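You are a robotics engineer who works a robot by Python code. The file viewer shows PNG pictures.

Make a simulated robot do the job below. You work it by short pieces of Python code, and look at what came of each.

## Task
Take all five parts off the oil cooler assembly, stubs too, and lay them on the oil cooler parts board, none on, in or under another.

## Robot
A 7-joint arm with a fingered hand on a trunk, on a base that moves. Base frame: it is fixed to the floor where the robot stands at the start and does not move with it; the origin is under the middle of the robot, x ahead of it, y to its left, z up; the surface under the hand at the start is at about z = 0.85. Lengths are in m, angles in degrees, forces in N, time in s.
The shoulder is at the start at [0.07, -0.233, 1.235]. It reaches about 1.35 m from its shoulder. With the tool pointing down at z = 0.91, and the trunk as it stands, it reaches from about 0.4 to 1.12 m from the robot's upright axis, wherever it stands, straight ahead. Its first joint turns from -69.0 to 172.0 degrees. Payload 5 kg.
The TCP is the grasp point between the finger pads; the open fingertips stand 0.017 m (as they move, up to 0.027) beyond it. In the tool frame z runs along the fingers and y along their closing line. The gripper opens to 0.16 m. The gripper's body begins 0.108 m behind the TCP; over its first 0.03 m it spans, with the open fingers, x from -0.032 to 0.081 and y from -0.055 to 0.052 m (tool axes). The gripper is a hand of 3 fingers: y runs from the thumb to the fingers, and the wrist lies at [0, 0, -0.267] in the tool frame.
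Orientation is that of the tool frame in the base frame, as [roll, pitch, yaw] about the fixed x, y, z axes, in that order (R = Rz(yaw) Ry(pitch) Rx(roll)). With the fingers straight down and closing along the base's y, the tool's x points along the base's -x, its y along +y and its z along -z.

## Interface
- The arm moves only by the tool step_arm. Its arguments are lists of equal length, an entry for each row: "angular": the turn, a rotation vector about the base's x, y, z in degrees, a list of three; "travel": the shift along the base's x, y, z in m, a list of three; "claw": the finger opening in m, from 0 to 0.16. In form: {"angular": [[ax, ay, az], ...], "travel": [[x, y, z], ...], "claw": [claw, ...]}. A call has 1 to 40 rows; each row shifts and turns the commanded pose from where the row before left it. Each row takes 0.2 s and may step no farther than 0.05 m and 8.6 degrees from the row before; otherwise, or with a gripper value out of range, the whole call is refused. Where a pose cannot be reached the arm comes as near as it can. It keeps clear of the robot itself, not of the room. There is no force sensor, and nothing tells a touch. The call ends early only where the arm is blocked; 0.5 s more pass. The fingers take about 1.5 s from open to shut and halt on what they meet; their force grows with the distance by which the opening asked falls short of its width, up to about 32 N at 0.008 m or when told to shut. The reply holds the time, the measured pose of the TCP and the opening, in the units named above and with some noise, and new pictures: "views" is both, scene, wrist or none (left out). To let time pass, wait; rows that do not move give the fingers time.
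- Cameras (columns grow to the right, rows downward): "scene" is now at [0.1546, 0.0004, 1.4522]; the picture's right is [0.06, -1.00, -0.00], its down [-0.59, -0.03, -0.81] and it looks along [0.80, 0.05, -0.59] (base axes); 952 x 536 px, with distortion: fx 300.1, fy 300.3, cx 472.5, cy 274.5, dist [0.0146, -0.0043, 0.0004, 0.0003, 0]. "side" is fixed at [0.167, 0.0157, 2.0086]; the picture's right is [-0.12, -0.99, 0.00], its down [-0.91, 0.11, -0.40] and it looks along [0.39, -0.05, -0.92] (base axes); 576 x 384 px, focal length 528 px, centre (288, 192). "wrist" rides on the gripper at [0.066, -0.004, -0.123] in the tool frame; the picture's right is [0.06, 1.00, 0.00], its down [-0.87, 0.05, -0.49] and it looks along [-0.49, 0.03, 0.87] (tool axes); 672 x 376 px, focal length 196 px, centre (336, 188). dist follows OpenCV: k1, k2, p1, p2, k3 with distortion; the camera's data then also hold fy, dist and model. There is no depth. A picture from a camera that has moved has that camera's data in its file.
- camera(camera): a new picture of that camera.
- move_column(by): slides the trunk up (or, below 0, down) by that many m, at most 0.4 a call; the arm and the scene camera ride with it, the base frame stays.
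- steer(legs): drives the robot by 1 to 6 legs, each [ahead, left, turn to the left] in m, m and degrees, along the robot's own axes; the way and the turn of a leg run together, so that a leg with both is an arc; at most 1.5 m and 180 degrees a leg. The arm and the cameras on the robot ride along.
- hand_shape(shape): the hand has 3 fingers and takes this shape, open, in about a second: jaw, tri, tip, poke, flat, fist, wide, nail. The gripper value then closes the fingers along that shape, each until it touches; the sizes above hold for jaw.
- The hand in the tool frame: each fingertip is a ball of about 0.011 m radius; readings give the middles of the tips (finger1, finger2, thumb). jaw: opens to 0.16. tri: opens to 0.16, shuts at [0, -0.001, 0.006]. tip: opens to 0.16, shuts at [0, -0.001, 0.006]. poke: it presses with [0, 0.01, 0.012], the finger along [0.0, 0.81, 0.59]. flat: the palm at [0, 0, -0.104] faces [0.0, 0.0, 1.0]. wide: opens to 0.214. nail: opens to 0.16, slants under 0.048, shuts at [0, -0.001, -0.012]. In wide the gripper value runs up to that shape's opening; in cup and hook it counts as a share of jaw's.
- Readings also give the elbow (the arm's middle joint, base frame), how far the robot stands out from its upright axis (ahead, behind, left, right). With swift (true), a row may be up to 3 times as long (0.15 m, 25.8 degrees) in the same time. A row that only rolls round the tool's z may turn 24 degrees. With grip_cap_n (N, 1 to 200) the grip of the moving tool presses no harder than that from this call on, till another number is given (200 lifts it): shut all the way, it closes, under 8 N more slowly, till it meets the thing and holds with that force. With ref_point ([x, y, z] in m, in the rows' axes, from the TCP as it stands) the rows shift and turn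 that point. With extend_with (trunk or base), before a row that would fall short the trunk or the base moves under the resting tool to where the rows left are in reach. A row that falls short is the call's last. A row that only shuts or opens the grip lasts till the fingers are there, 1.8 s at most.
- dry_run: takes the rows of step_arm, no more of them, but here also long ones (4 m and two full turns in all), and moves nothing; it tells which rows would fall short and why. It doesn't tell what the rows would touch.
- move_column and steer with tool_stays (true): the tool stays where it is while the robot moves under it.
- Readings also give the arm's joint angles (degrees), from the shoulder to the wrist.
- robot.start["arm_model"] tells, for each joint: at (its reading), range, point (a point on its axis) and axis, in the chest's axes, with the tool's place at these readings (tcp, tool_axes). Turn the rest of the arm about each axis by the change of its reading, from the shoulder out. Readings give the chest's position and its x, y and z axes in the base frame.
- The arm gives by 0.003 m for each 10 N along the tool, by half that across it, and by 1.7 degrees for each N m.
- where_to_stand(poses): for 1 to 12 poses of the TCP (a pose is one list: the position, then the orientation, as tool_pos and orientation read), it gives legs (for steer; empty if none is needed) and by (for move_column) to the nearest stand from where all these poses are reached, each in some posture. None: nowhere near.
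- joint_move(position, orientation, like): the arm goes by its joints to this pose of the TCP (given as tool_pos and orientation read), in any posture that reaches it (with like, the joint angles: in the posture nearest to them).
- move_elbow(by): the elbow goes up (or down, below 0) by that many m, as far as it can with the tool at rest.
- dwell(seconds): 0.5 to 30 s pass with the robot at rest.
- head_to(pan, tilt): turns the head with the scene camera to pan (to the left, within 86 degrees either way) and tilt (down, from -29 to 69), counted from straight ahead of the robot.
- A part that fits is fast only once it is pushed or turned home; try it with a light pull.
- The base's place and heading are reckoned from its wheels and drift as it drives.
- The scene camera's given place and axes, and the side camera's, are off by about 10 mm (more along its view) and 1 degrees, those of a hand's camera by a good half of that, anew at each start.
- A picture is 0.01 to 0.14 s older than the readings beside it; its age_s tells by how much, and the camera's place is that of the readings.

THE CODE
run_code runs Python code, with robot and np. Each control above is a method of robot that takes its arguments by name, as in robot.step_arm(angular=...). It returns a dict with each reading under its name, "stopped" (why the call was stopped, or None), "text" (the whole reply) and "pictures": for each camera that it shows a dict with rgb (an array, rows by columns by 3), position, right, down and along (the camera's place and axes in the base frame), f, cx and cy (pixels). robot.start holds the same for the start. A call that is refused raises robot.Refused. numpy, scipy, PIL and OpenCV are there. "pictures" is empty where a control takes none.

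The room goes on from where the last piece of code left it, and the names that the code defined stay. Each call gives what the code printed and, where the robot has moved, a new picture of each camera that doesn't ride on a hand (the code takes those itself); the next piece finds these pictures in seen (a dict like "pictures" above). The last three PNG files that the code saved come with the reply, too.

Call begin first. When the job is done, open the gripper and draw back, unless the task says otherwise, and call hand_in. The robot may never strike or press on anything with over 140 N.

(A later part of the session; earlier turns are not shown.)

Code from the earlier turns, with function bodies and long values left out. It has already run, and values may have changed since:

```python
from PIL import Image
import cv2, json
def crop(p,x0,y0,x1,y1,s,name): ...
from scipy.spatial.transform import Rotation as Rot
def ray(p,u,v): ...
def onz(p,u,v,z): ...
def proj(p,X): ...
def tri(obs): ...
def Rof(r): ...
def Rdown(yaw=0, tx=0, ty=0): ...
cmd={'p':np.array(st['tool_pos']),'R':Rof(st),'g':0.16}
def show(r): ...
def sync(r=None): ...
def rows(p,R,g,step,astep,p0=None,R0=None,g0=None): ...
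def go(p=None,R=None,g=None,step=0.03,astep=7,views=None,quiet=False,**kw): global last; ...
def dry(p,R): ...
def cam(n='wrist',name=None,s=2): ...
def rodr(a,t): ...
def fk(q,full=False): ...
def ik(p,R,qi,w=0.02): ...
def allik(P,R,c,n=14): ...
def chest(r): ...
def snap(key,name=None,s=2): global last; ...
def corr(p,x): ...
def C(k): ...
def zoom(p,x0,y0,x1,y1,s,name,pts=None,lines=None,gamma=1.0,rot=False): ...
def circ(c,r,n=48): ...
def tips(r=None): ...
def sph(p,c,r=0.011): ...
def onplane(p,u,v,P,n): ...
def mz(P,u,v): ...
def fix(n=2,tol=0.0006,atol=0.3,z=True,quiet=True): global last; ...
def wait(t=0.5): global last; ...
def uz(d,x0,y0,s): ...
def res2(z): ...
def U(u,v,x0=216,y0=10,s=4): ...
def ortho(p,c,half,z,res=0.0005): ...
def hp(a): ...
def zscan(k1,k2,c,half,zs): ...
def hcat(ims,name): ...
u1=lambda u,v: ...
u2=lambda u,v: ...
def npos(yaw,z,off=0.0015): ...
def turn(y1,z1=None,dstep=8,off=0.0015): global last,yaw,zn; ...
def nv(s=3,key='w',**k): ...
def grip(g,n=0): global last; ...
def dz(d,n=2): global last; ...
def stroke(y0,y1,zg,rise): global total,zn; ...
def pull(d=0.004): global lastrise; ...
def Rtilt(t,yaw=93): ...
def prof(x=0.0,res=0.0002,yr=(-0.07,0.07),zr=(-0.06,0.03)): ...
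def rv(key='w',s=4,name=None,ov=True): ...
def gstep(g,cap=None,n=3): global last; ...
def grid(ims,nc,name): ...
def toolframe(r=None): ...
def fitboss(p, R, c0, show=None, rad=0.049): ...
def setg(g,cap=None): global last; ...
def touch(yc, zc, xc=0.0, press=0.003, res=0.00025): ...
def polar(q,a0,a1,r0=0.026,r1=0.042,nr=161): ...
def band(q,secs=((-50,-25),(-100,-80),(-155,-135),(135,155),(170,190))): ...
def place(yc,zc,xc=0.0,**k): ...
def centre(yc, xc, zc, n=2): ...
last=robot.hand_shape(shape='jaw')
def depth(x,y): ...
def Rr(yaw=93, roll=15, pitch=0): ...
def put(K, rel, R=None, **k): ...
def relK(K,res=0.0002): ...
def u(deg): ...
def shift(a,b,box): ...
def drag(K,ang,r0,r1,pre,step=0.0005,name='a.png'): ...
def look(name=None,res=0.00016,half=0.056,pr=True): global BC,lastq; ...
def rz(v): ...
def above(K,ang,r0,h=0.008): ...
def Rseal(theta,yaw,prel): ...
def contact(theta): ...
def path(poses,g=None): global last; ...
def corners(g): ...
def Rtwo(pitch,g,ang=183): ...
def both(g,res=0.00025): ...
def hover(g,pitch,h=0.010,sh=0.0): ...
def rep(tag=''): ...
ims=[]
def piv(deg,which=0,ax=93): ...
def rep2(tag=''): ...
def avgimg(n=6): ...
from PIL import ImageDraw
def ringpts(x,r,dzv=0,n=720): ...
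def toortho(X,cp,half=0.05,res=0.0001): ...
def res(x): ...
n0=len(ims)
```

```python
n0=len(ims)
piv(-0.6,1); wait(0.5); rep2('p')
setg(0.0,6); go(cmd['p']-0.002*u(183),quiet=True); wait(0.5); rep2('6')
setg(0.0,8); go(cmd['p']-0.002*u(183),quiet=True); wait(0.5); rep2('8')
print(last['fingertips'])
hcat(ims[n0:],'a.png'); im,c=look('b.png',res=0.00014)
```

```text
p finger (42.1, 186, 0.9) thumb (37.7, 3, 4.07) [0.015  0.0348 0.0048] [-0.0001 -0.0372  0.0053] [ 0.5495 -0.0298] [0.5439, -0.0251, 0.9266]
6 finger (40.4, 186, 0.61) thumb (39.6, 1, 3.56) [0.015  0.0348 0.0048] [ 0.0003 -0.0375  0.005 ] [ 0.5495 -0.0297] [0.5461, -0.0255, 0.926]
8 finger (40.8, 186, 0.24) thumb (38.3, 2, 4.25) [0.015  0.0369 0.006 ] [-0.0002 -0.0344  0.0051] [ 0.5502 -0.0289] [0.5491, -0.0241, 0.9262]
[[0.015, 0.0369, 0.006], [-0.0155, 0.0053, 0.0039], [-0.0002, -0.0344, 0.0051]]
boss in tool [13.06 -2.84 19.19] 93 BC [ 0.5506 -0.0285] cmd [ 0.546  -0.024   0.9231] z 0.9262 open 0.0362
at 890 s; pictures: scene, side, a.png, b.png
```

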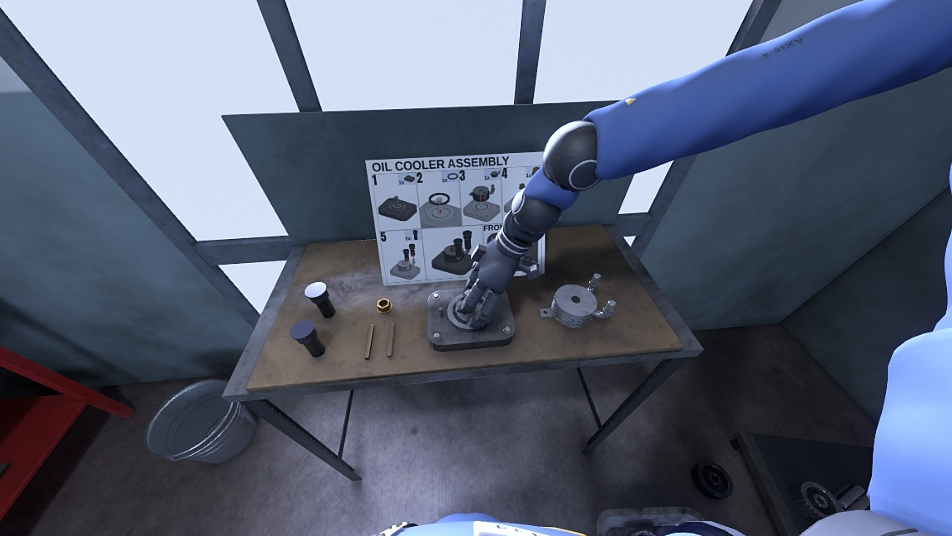

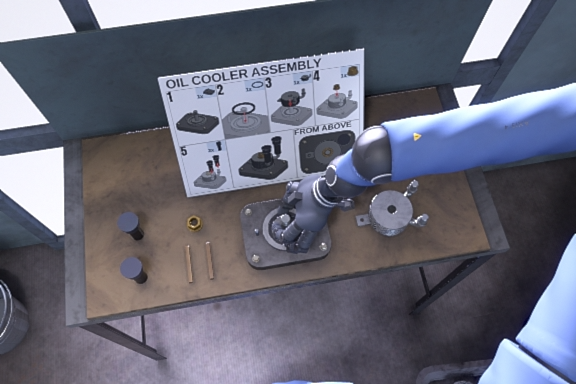

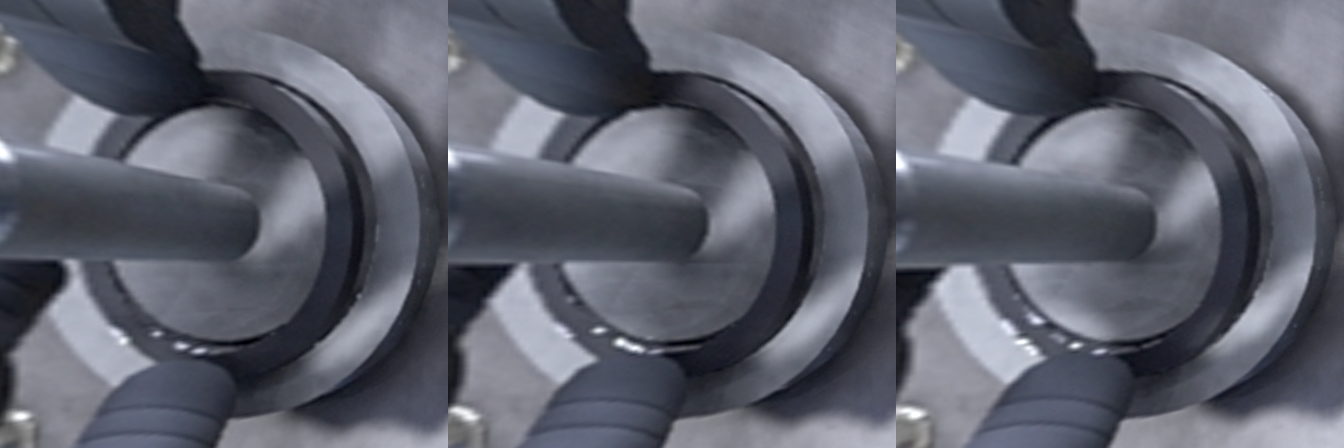

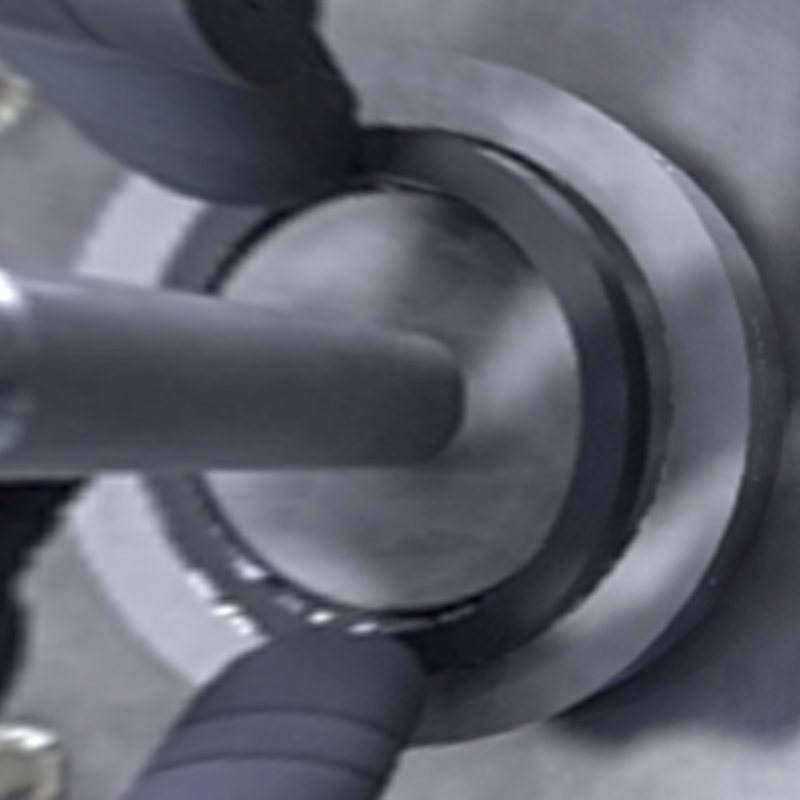

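```python
n0=len(ims); big=[im]
for i in range(2):
    go(cmd['p']-0.0012*u(183),quiet=True); wait(0.5); rep2(i); big.append(look(res=0.00018,pr=False)[0])
print(last['fingertips'])
hcat(big[1:],'a.png')
```

```text
0 finger (39.9, 185, 0.33) thumb (39.1, 3, 4.41) [0.015  0.0369 0.006 ] [-0.0002 -0.0344  0.0051] [ 0.551  -0.0291] [0.5504, -0.0253, 0.926]
1 finger (40.9, 186, -0.2) thumb (39.1, 3, 4.53) [0.0158 0.0382 0.0058] [-0.0004 -0.0339  0.0044] [ 0.5506 -0.0288] [0.5496, -0.0238, 0.9263]
[[0.0158, 0.0382, 0.0058], [-0.0155, 0.0053, 0.0039], [-0.0004, -0.0339, 0.0044]]
at 892 s; pictures: scene, side, a.png
```

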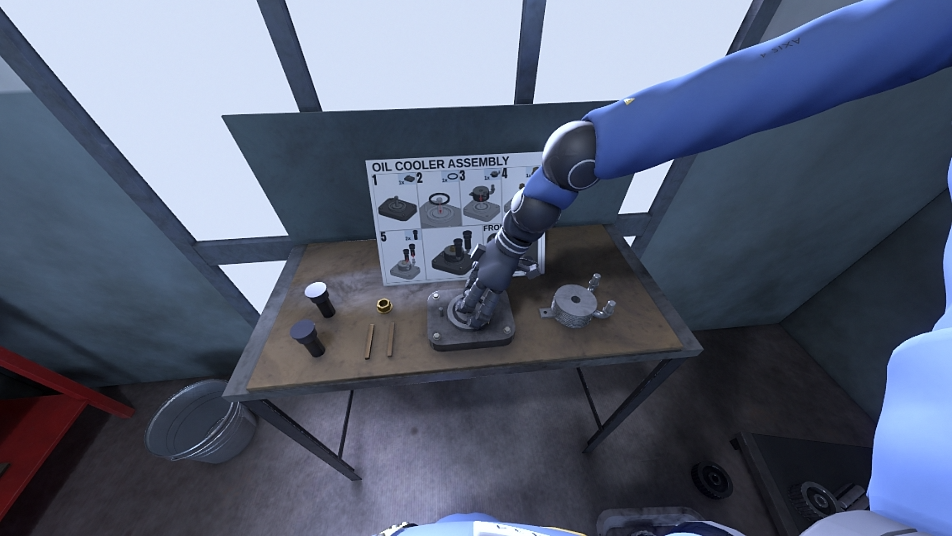

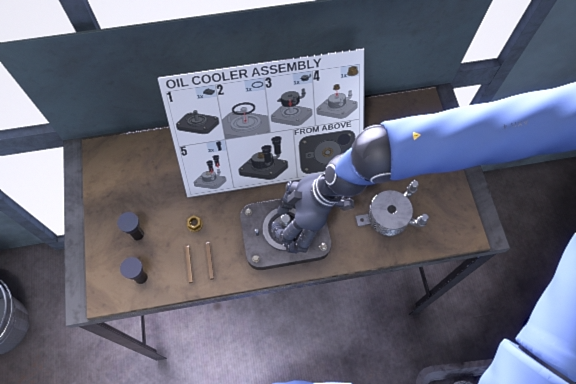

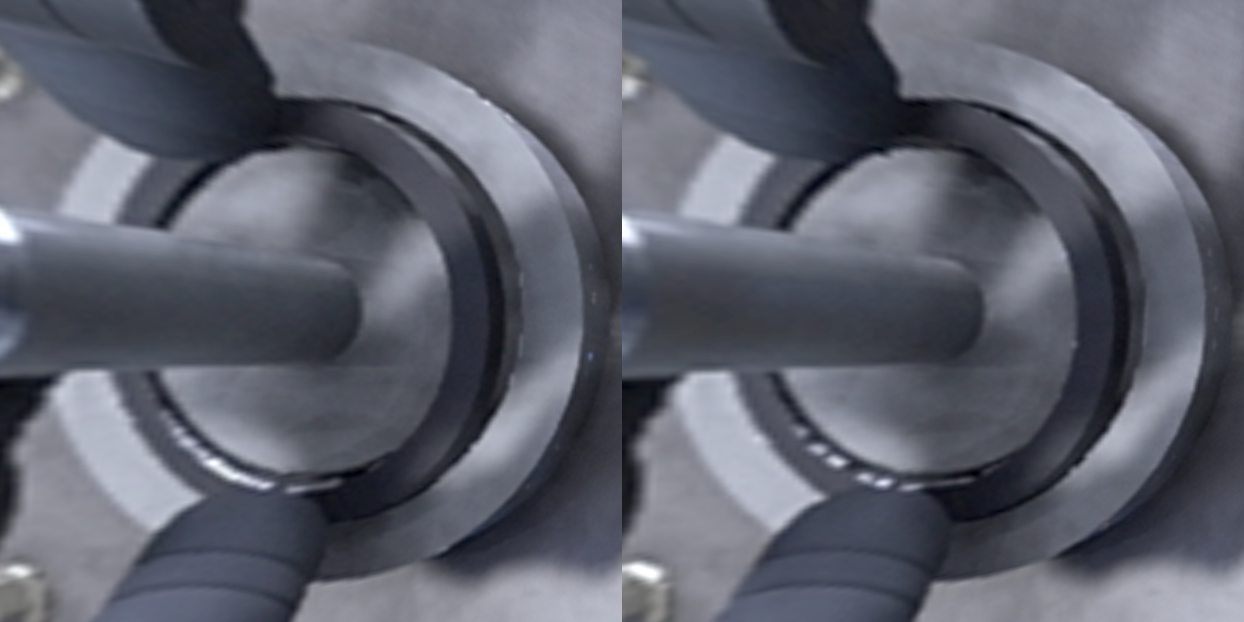

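```python
def polar(n=3):
    im,c=look(res=0.00025,pr=False); q=dict(lastq); q['rgb']=avgimg(n).astype(np.uint8)
    ang=np.radians(np.arange(180,360,0.5)); r=np.arange(0.020,0.044,0.0001)
    X=np.stack([np.outer(r,np.cos(ang)),np.outer(r,np.sin(ang)),np.zeros((len(r),len(ang)))],-1)
    uv=proj(q,X.reshape(-1,3)).reshape(len(r),len(ang),2).astype(np.float32)-0.5
    a=cv2.remap(q['rgb'],uv[...,0],uv[...,1],cv2.INTER_CUBIC); a=(255*np.clip(a/150.,0,1)**0.8).astype(np.uint8)
    im=Image.fromarray(a); d=ImageDraw.Draw(im)
    for rr in(0.030,0.037): 
        for xx in range(0,360,12): d.point((xx,(rr-0.020)/0.0001),fill=(255,0,0))
    return im.resize((450,600),Image.LANCZOS)
pl=[polar()]
for i in range(2):
    go(cmd['p']-0.0012*u(183),quiet=True); wait(0.5); rep2(i); pl.append(polar())
print(last['fingertips'],cmd['p'])
hcat(pl,'a.png'); im,c=look('b.png',res=0.00016)
```

```text
0 finger (39.7, 186, -0.61) thumb (40.3, 3, 4.03) [0.0158 0.0382 0.0058] [-0.0004 -0.0339  0.0044] [ 0.5504 -0.0287] [0.5514, -0.0245, 0.9265]
1 finger (39.1, 186, -0.43) thumb (40.9, 3, 4.16) [0.0158 0.0382 0.0058] [-0.0004 -0.0339  0.0044] [ 0.5501 -0.0288] [0.551, -0.0239, 0.9253]
[[0.0158, 0.0382, 0.0058], [-0.0155, 0.0053, 0.0039], [-0.0004, -0.0339, 0.0044]] [ 0.5508 -0.0238  0.9231]
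boss in tool [13.91  0.14 18.11] 99 BC [ 0.5497 -0.0288] cmd [ 0.5508 -0.0238  0.9231] z 0.9253 open 0.0351
at 894 s; pictures: scene, side, a.png, b.png
```

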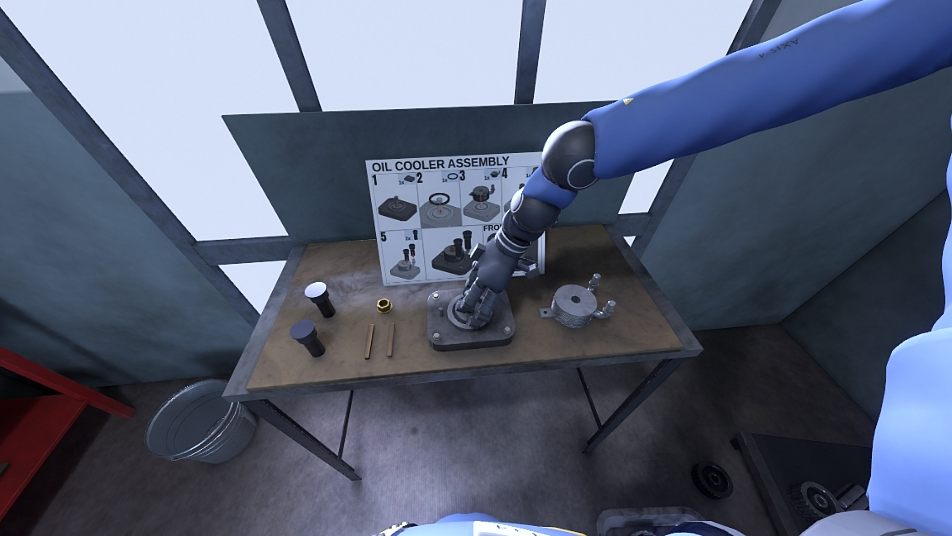

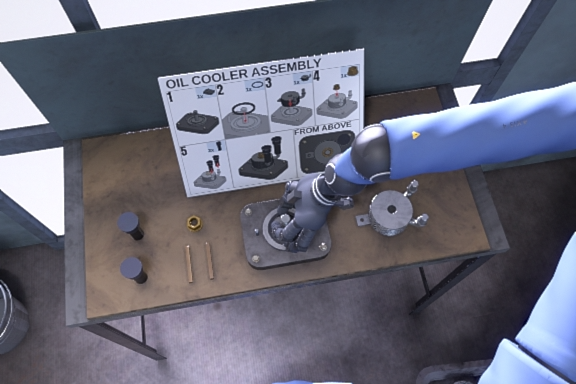

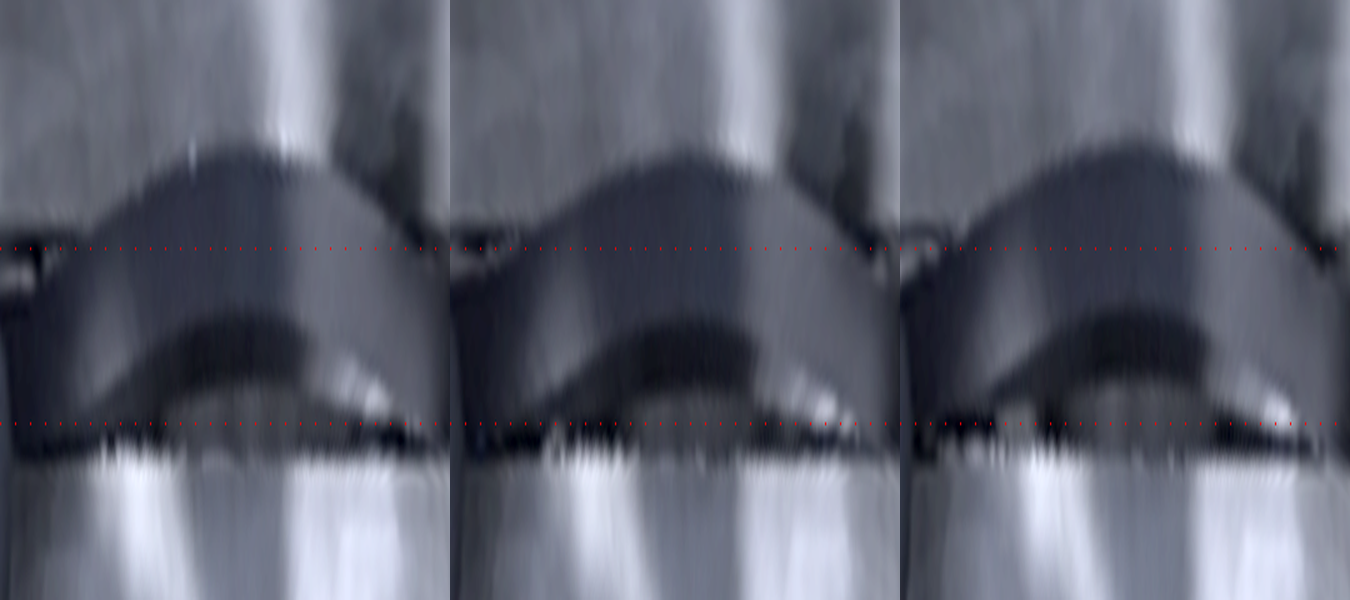

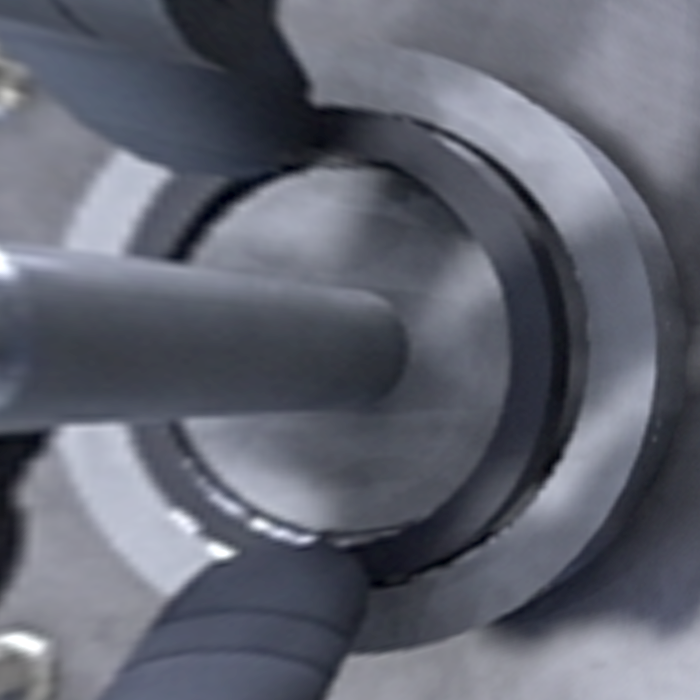

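```python
n0=len(ims)
for i in range(4):
    dz(0.0015,1); wait(0.5); va,vb=rep2(i)
    if last['fingertips'][0][1]-last['fingertips'][2][1]<0.068: break
hcat(ims[n0:],'a.png'); im,c=look('b.png',res=0.00016)
```

```text
0 finger (39.7, 184, -0.22) thumb (39.4, 2, 5.0) [0.0152 0.0391 0.0064] [ 0.0006 -0.0325  0.004 ] [ 0.5504 -0.0293] [0.5523, -0.0249, 0.9262]
1 finger (38.8, 185, 0.64) thumb (41.2, 4, 5.13) [0.0152 0.0391 0.0064] [-0.0007 -0.0331  0.0054] [ 0.5501 -0.0291] [0.5521, -0.0242, 0.9271]
2 finger (38.7, 184, 2.47) thumb (41.3, 4, 6.99) [0.0152 0.0391 0.0064] [-0.0007 -0.0331  0.0054] [ 0.5502 -0.0293] [0.5527, -0.0247, 0.9288]
3 finger (39.2, 184, 4.31) thumb (40.9, 4, 8.8) [0.0152 0.0391 0.0064] [-0.0007 -0.0331  0.0054] [ 0.5499 -0.0294] [0.5515, -0.0247, 0.9314]
boss in tool [16.2   0.63 22.8 ] 91 BC [ 0.5498 -0.0295] cmd [ 0.5508 -0.0238  0.9291] z 0.9314 open 0.0362
at 899 s; pictures: scene, side, a.png, b.png
```

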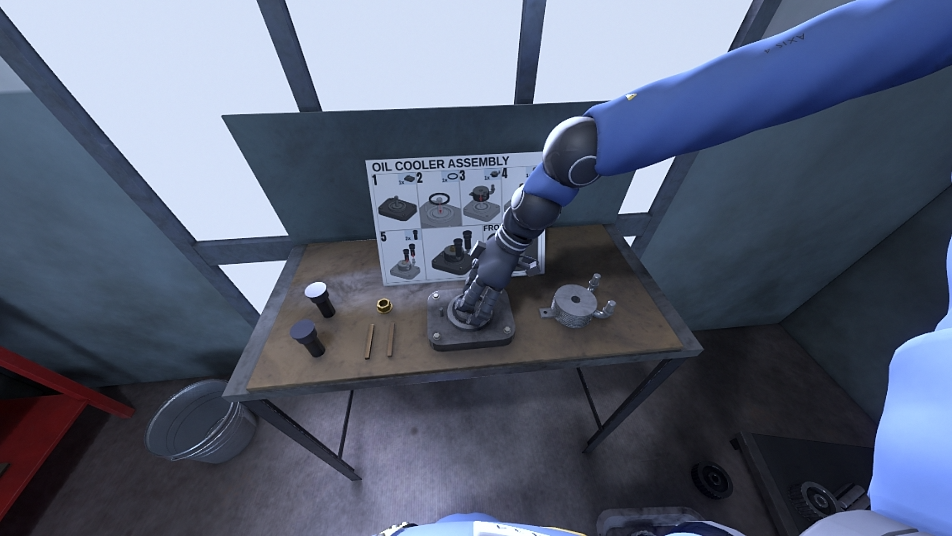

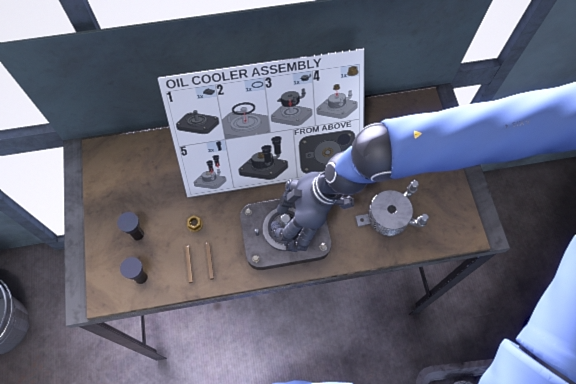

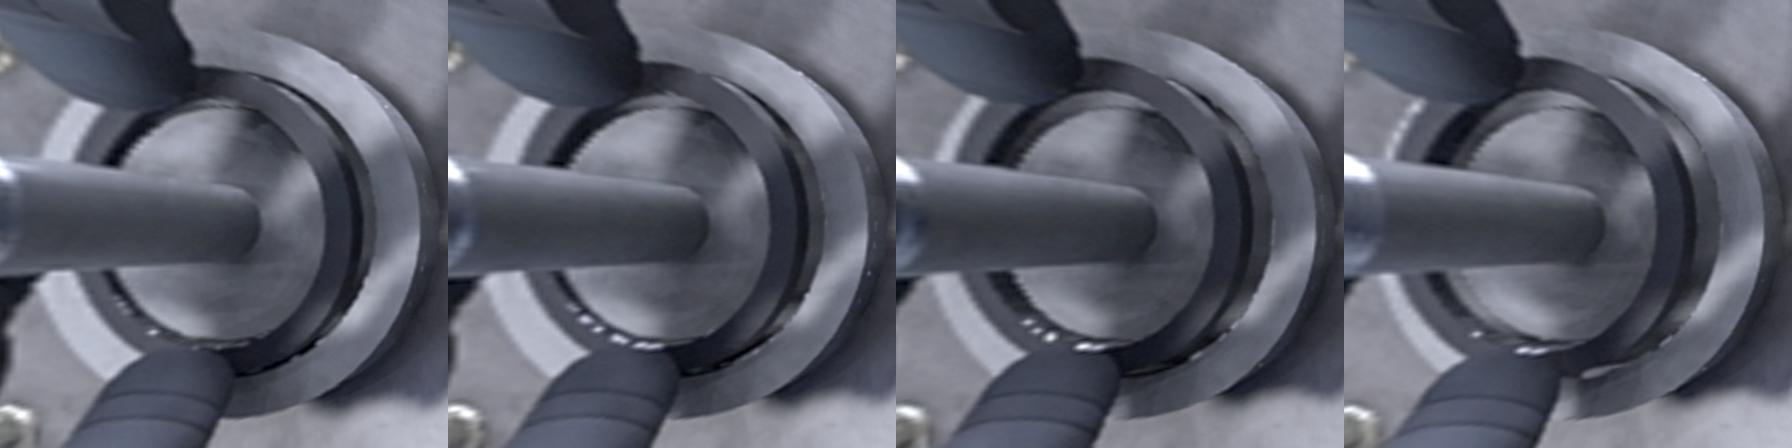

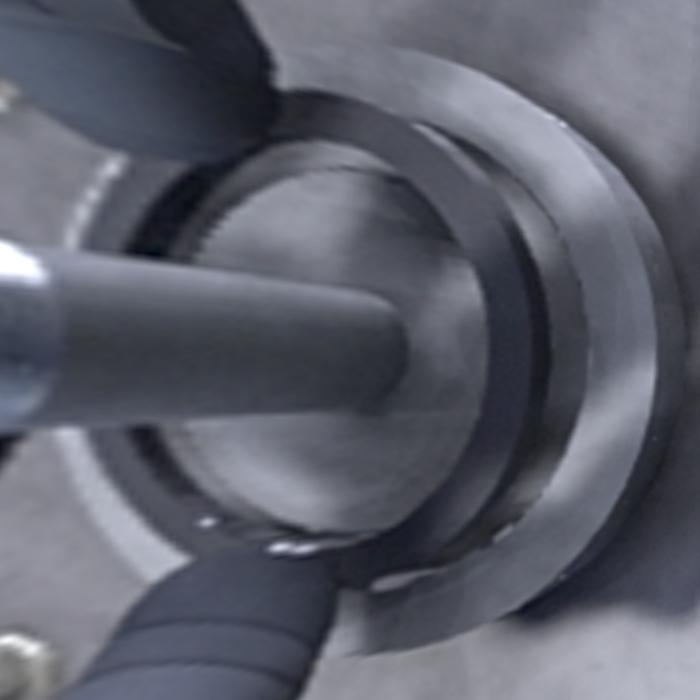

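```python
dz(0.002,1); go(cmd['p']+[0,0.008,0],step=0.004,quiet=True)
A0=avgimg(3); wait(2.0); A1=avgimg(3)
print(last['fingertips'])
def crop(A): return Image.fromarray((255*np.clip(A[90:215,255:425]/170.,0,1)**0.8).astype(np.uint8)).resize((850,625),Image.LANCZOS)
hcat([crop(A0),crop(A1)],'a.png'); p=snap('w','b.png',2)
```

```text
[[0.0152, 0.0391, 0.0064], [-0.0148, 0.0078, 0.0059], [-0.0007, -0.0331, 0.0054]]
at 902 s; pictures: scene, side, a.png, b.png
```

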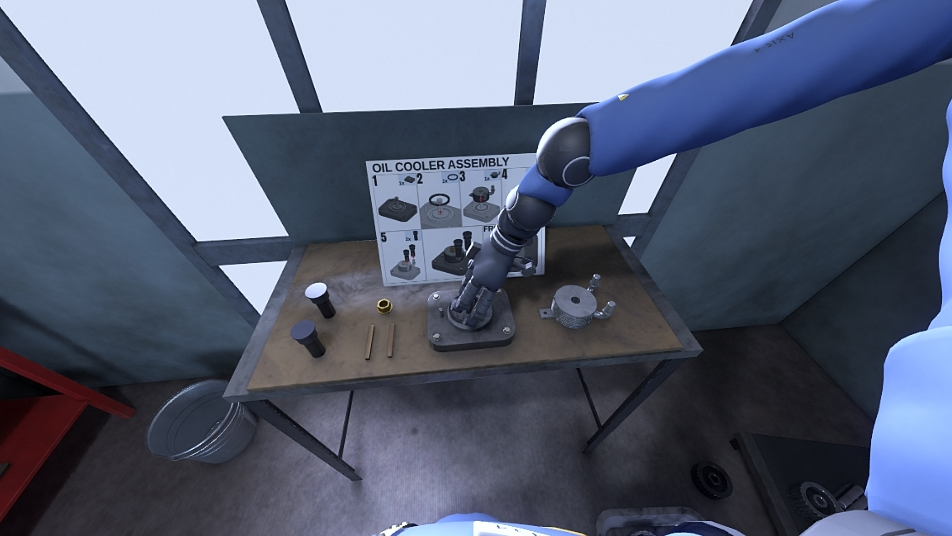

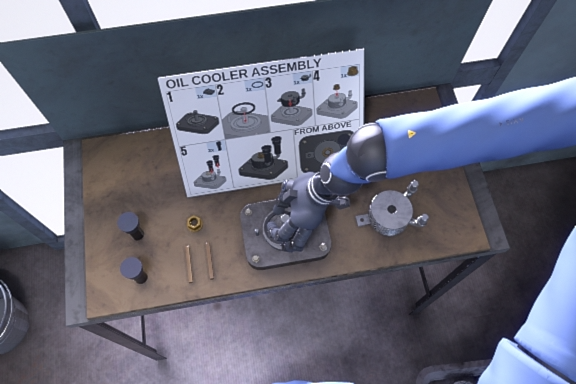

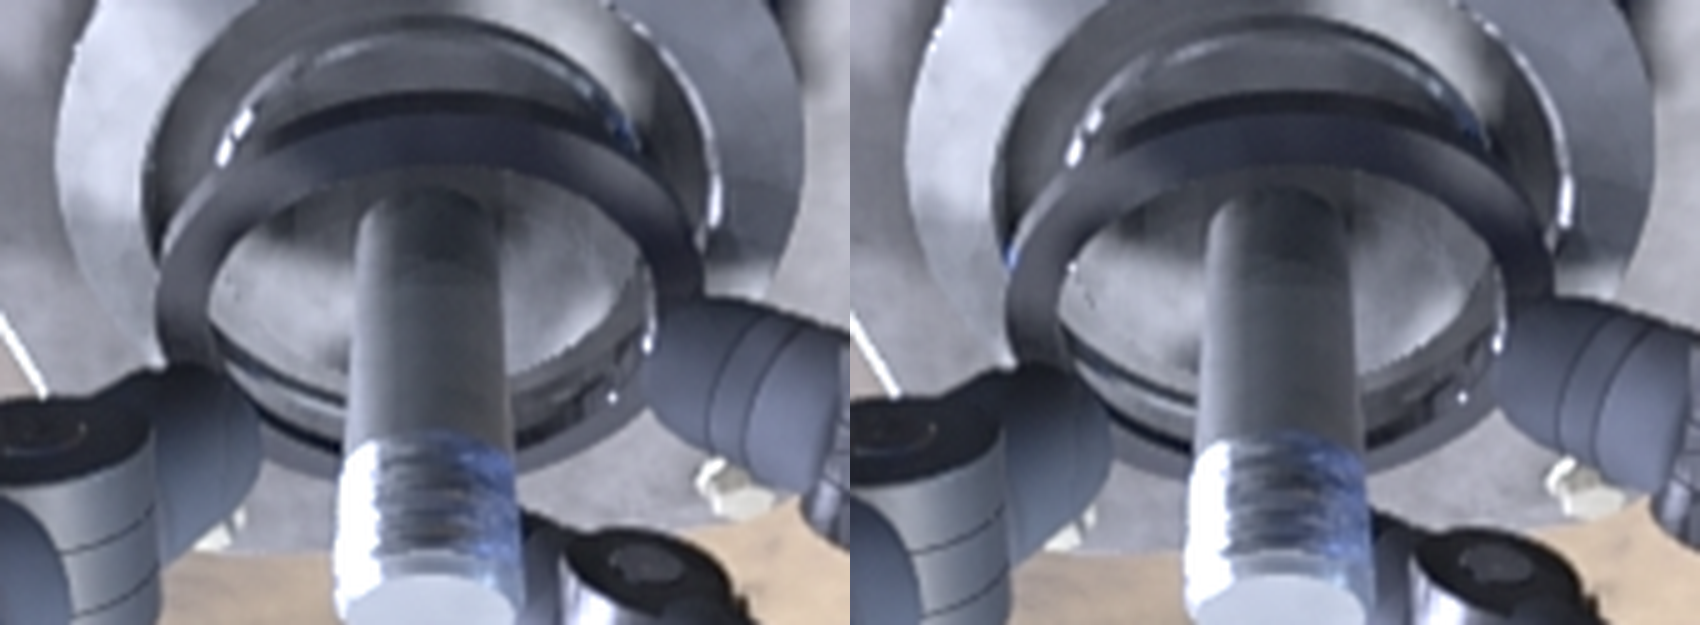

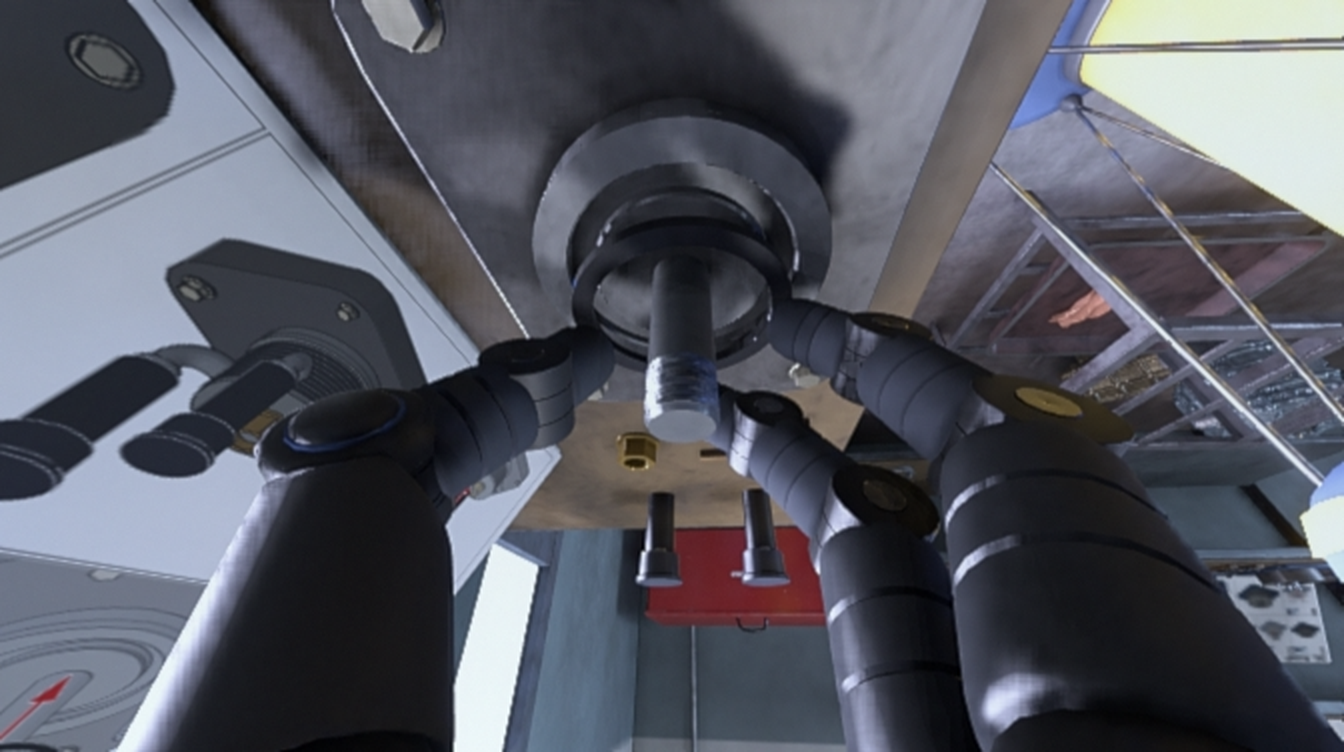

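```python
out=[]
for nm in('scene','side'):
    pc=seen[nm]
    a=ortho(pc,(0.6,-0.33),0.2,0.862,0.0005); im=Image.fromarray(a); d=ImageDraw.Draw(im)
    for X,Y in[(0.56,-0.41)]:
        cx=(0.2-(Y+0.33))/0.0005; cy=(0.2-(X-0.6))/0.0005; d.ellipse([cx-74,cy-74,cx+74,cy+74],outline='red')
    out.append(im)
hcat(out,'a.png')
r=robot.dry_run(angular=[[0,0,0]]*3,travel=[[0,0,0.09],[0.01,-0.385,0],[0,0,-0.135]],claw=[0,0,0]); print(r['text'])
```

```text
every row is in reach
fingertips at the last pose, as now bent (base frame): [[0.521, -0.408, 0.877], [0.555, -0.385, 0.89], [0.594, -0.403, 0.883]]
at 902 s; pictures: scene, side, a.png
```

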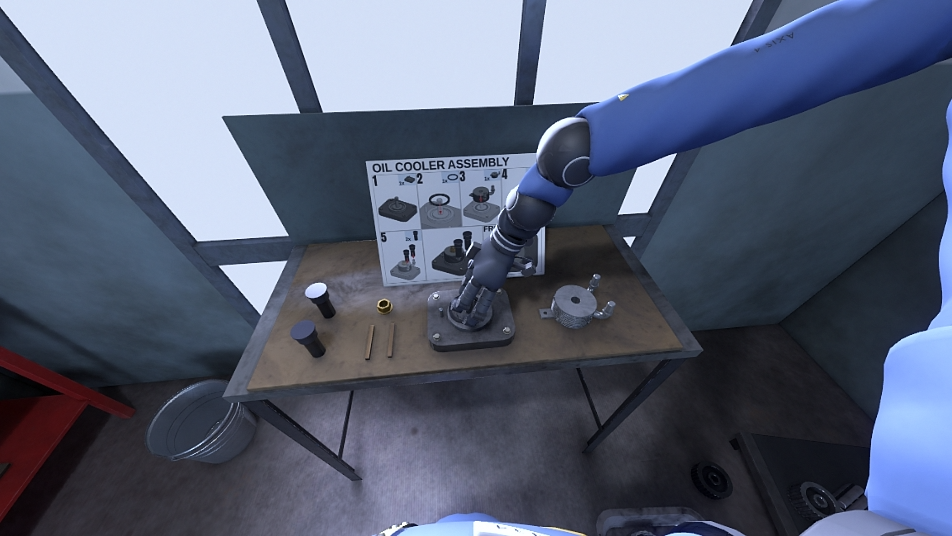

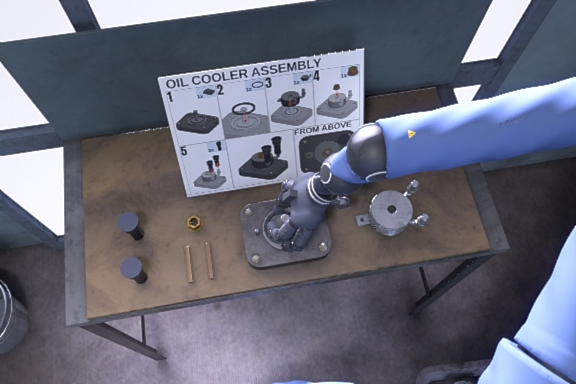

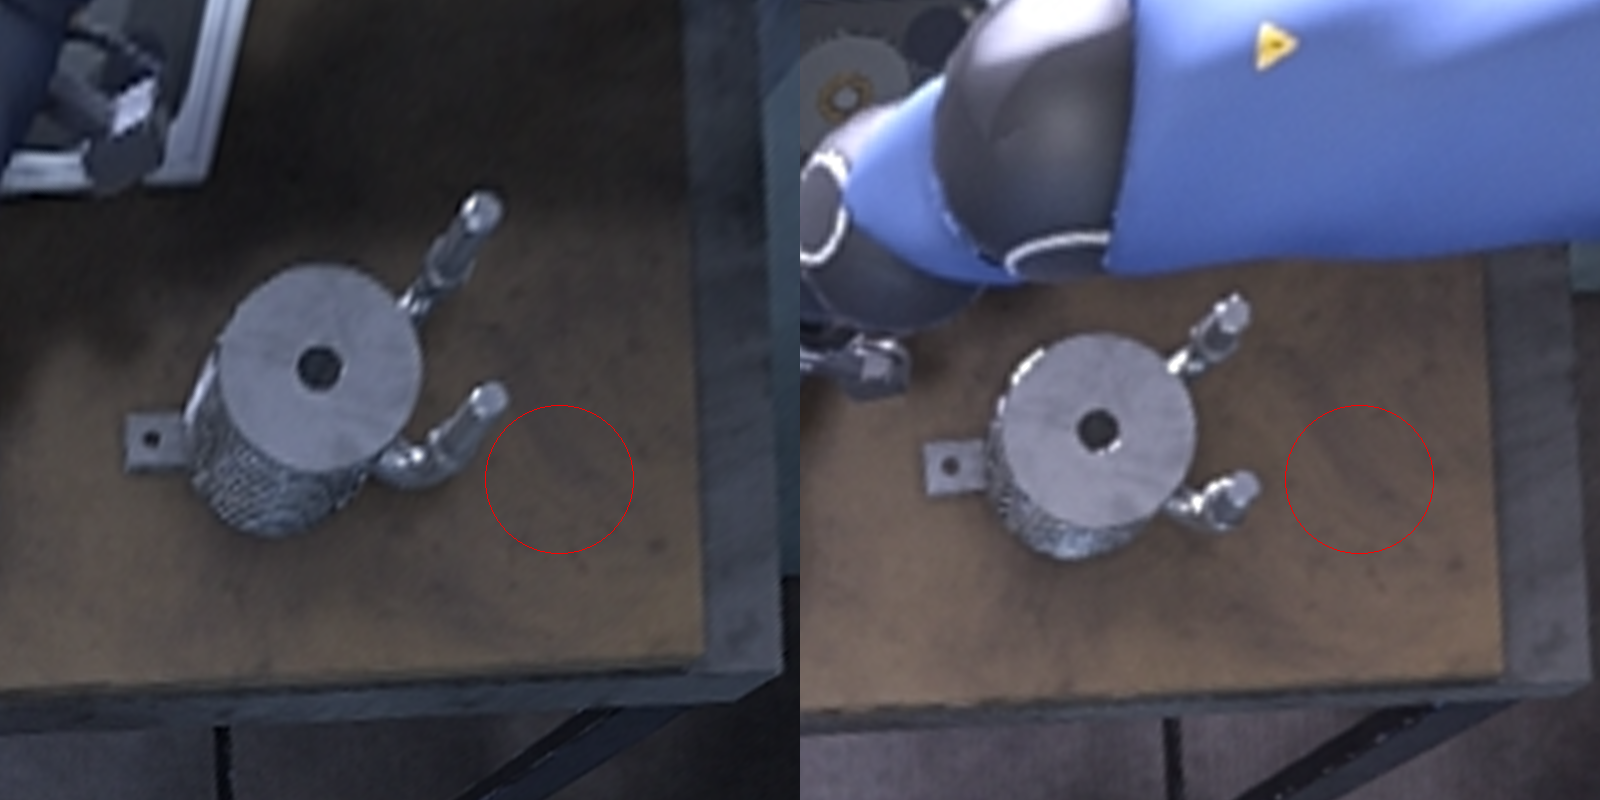

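```python
go(cmd['p']+[0,-0.002,0.072],step=0.008); print(last['fingertips'])
p=snap('w','b.png',2)
```

```text
t 904.7 pos [0.5515, -0.0185, 1.0044] ori [178.5, 25.0, -97.3] open 0.0362 J [125.4, 38.8, -119.9, 135.0, -41.4, 10.8, 14.6] stop None
[[0.0152, 0.0391, 0.0064], [-0.0148, 0.0078, 0.0059], [-0.0007, -0.0331, 0.0054]]
at 905 s; pictures: scene, side, b.png
```

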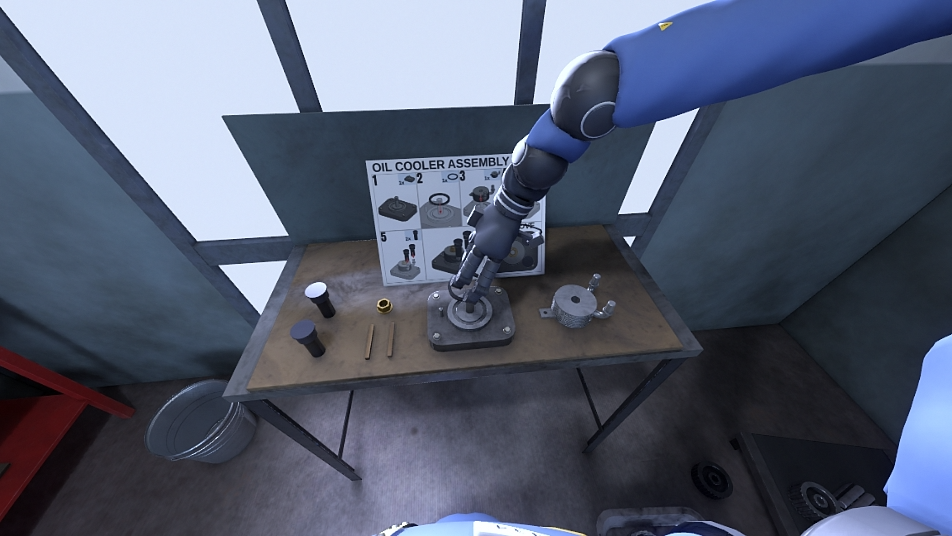

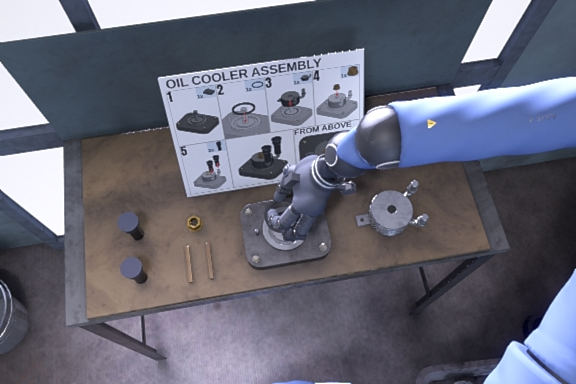

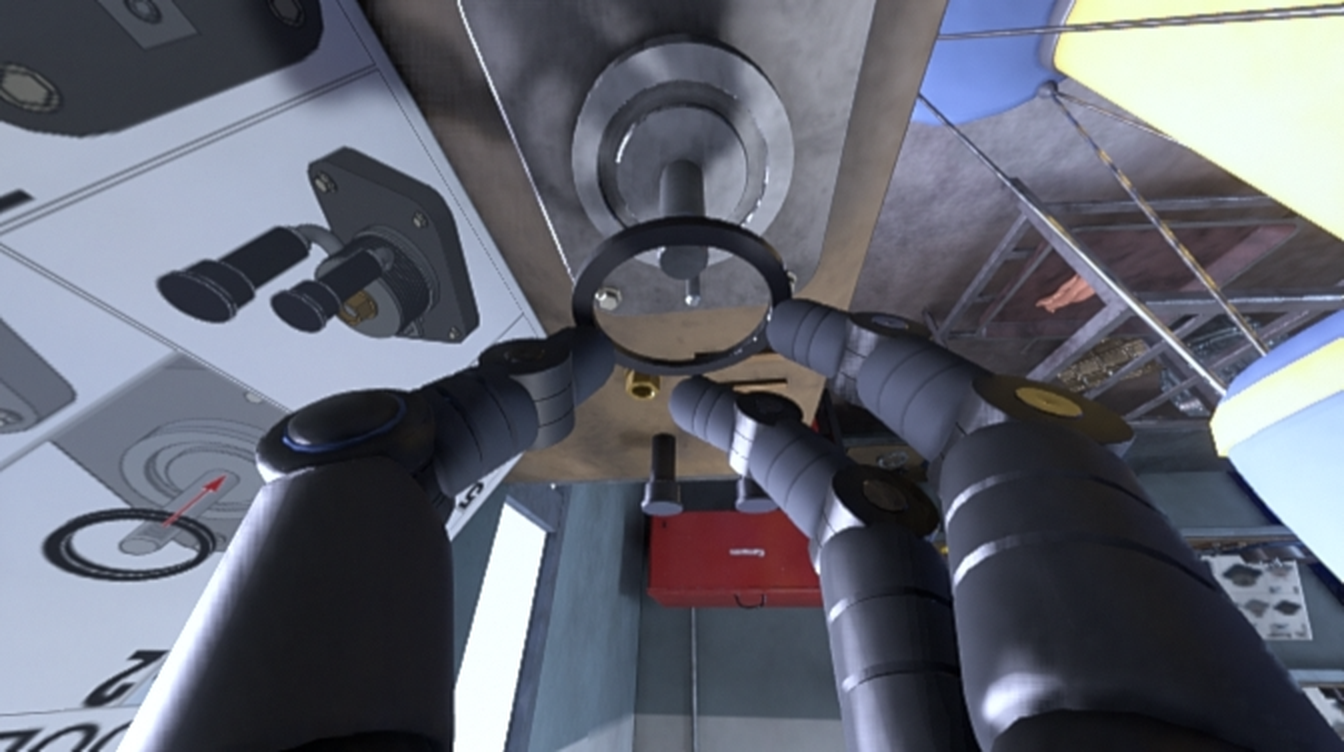

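```python
R1=Rot.from_euler('x',3,degrees=True)*Rot.from_rotvec(np.radians(3.2)*u(93))*cmd['R']
go(cmd['p']+[0.004,-0.02,0],step=0.008,quiet=True)
go(cmd['p']+[0.006,-0.366,0],R1,step=0.018)
print(last['fingertips'], last['elbow'])
p=snap('w','a.png',2)
if last['fingertips'][0][1]-last['fingertips'][2][1]>0.068 and not last['stopped']:
    go(cmd['p']+[0,0,-0.10],step=0.012); print(last['fingertips'])
p=snap('w','b.png',2)
```

```text
t 910.6 pos [0.5606, -0.4044, 1.0056] ori [174.9, 27.3, -99.0] open 0.0371 J [131.0, 79.4, -123.0, 122.2, -73.2, 30.4, -34.9] stop None
[[0.0152, 0.0391, 0.0064], [-0.0148, 0.0078, 0.0059], [0.0, -0.0337, 0.0033]] [0.1854, -0.7791, 1.3056]
t 912.9 pos [0.5616, -0.4034, 0.9044] ori [174.6, 27.2, -99.1] open 0.0371 J [120.2, 79.8, -124.1, 121.7, -65.7, 23.2, -37.8] stop None
[[0.0152, 0.0391, 0.0064], [-0.0148, 0.0078, 0.0059], [0.0, -0.0337, 0.0033]]
at 913 s; pictures: scene, side, a.png, b.png
```

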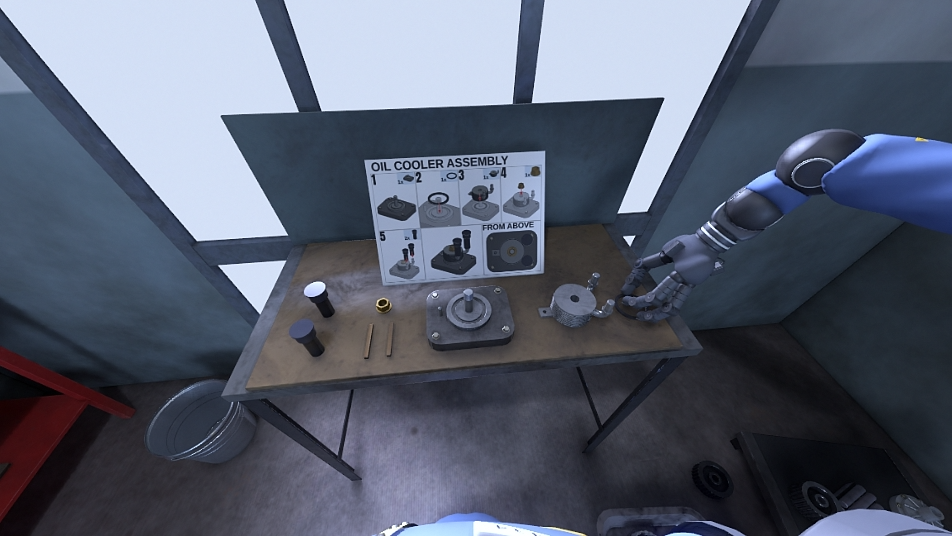

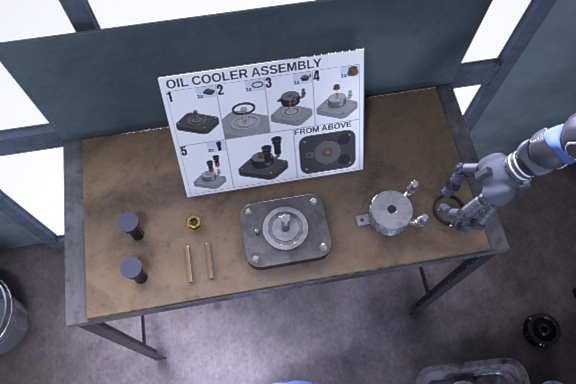

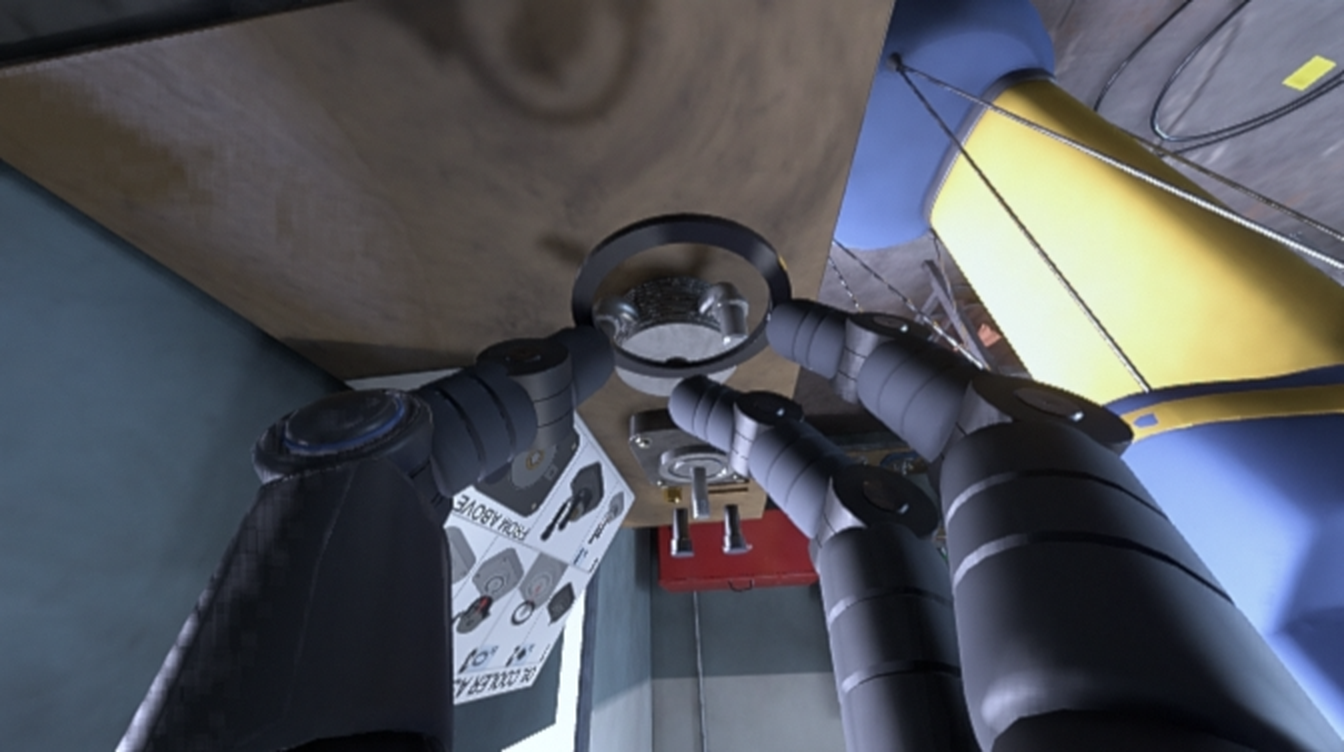

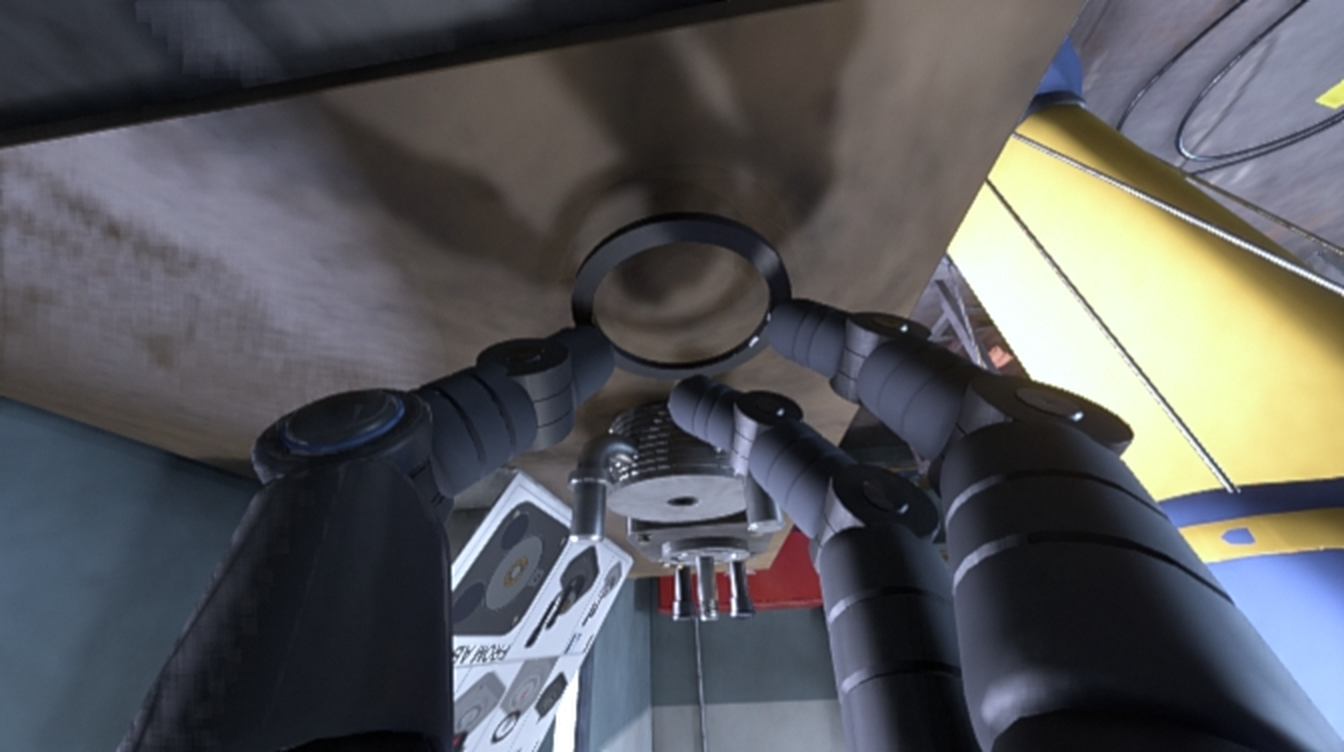

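```python
go(cmd['p']+[0,0,-0.012],step=0.006)
cs=[crop(avgimg(2))]
for i in range(3):
    dz(-0.002,1); wait(0.5); print(cmd['p'][2],last['tool_pos'],last['fingertips']); cs.append(crop(avgimg(2)))
grid([c.resize((680,500)) for c in cs],2,'a.png')
```

```text
t 913.7 pos [0.5625, -0.4036, 0.8915] ori [174.6, 27.2, -99.1] open 0.0371 J [119.0, 79.7, -124.4, 121.5, -64.7, 22.5, -38.2] stop None
0.8890797186701628 [0.5607, -0.4038, 0.8904] [[0.0152, 0.0391, 0.0064], [-0.0148, 0.0078, 0.0059], [0.0, -0.0337, 0.0033]]
0.8870797186701628 [0.5614, -0.4043, 0.8882] [[0.0152, 0.0391, 0.0064], [-0.0148, 0.0078, 0.0059], [0.0, -0.0337, 0.0033]]
0.8850797186701628 [0.5617, -0.4049, 0.8874] [[0.0152, 0.0391, 0.0064], [-0.0148, 0.0078, 0.0059], [0.0, -0.0337, 0.0033]]
at 917 s; pictures: scene, side, a.png
```

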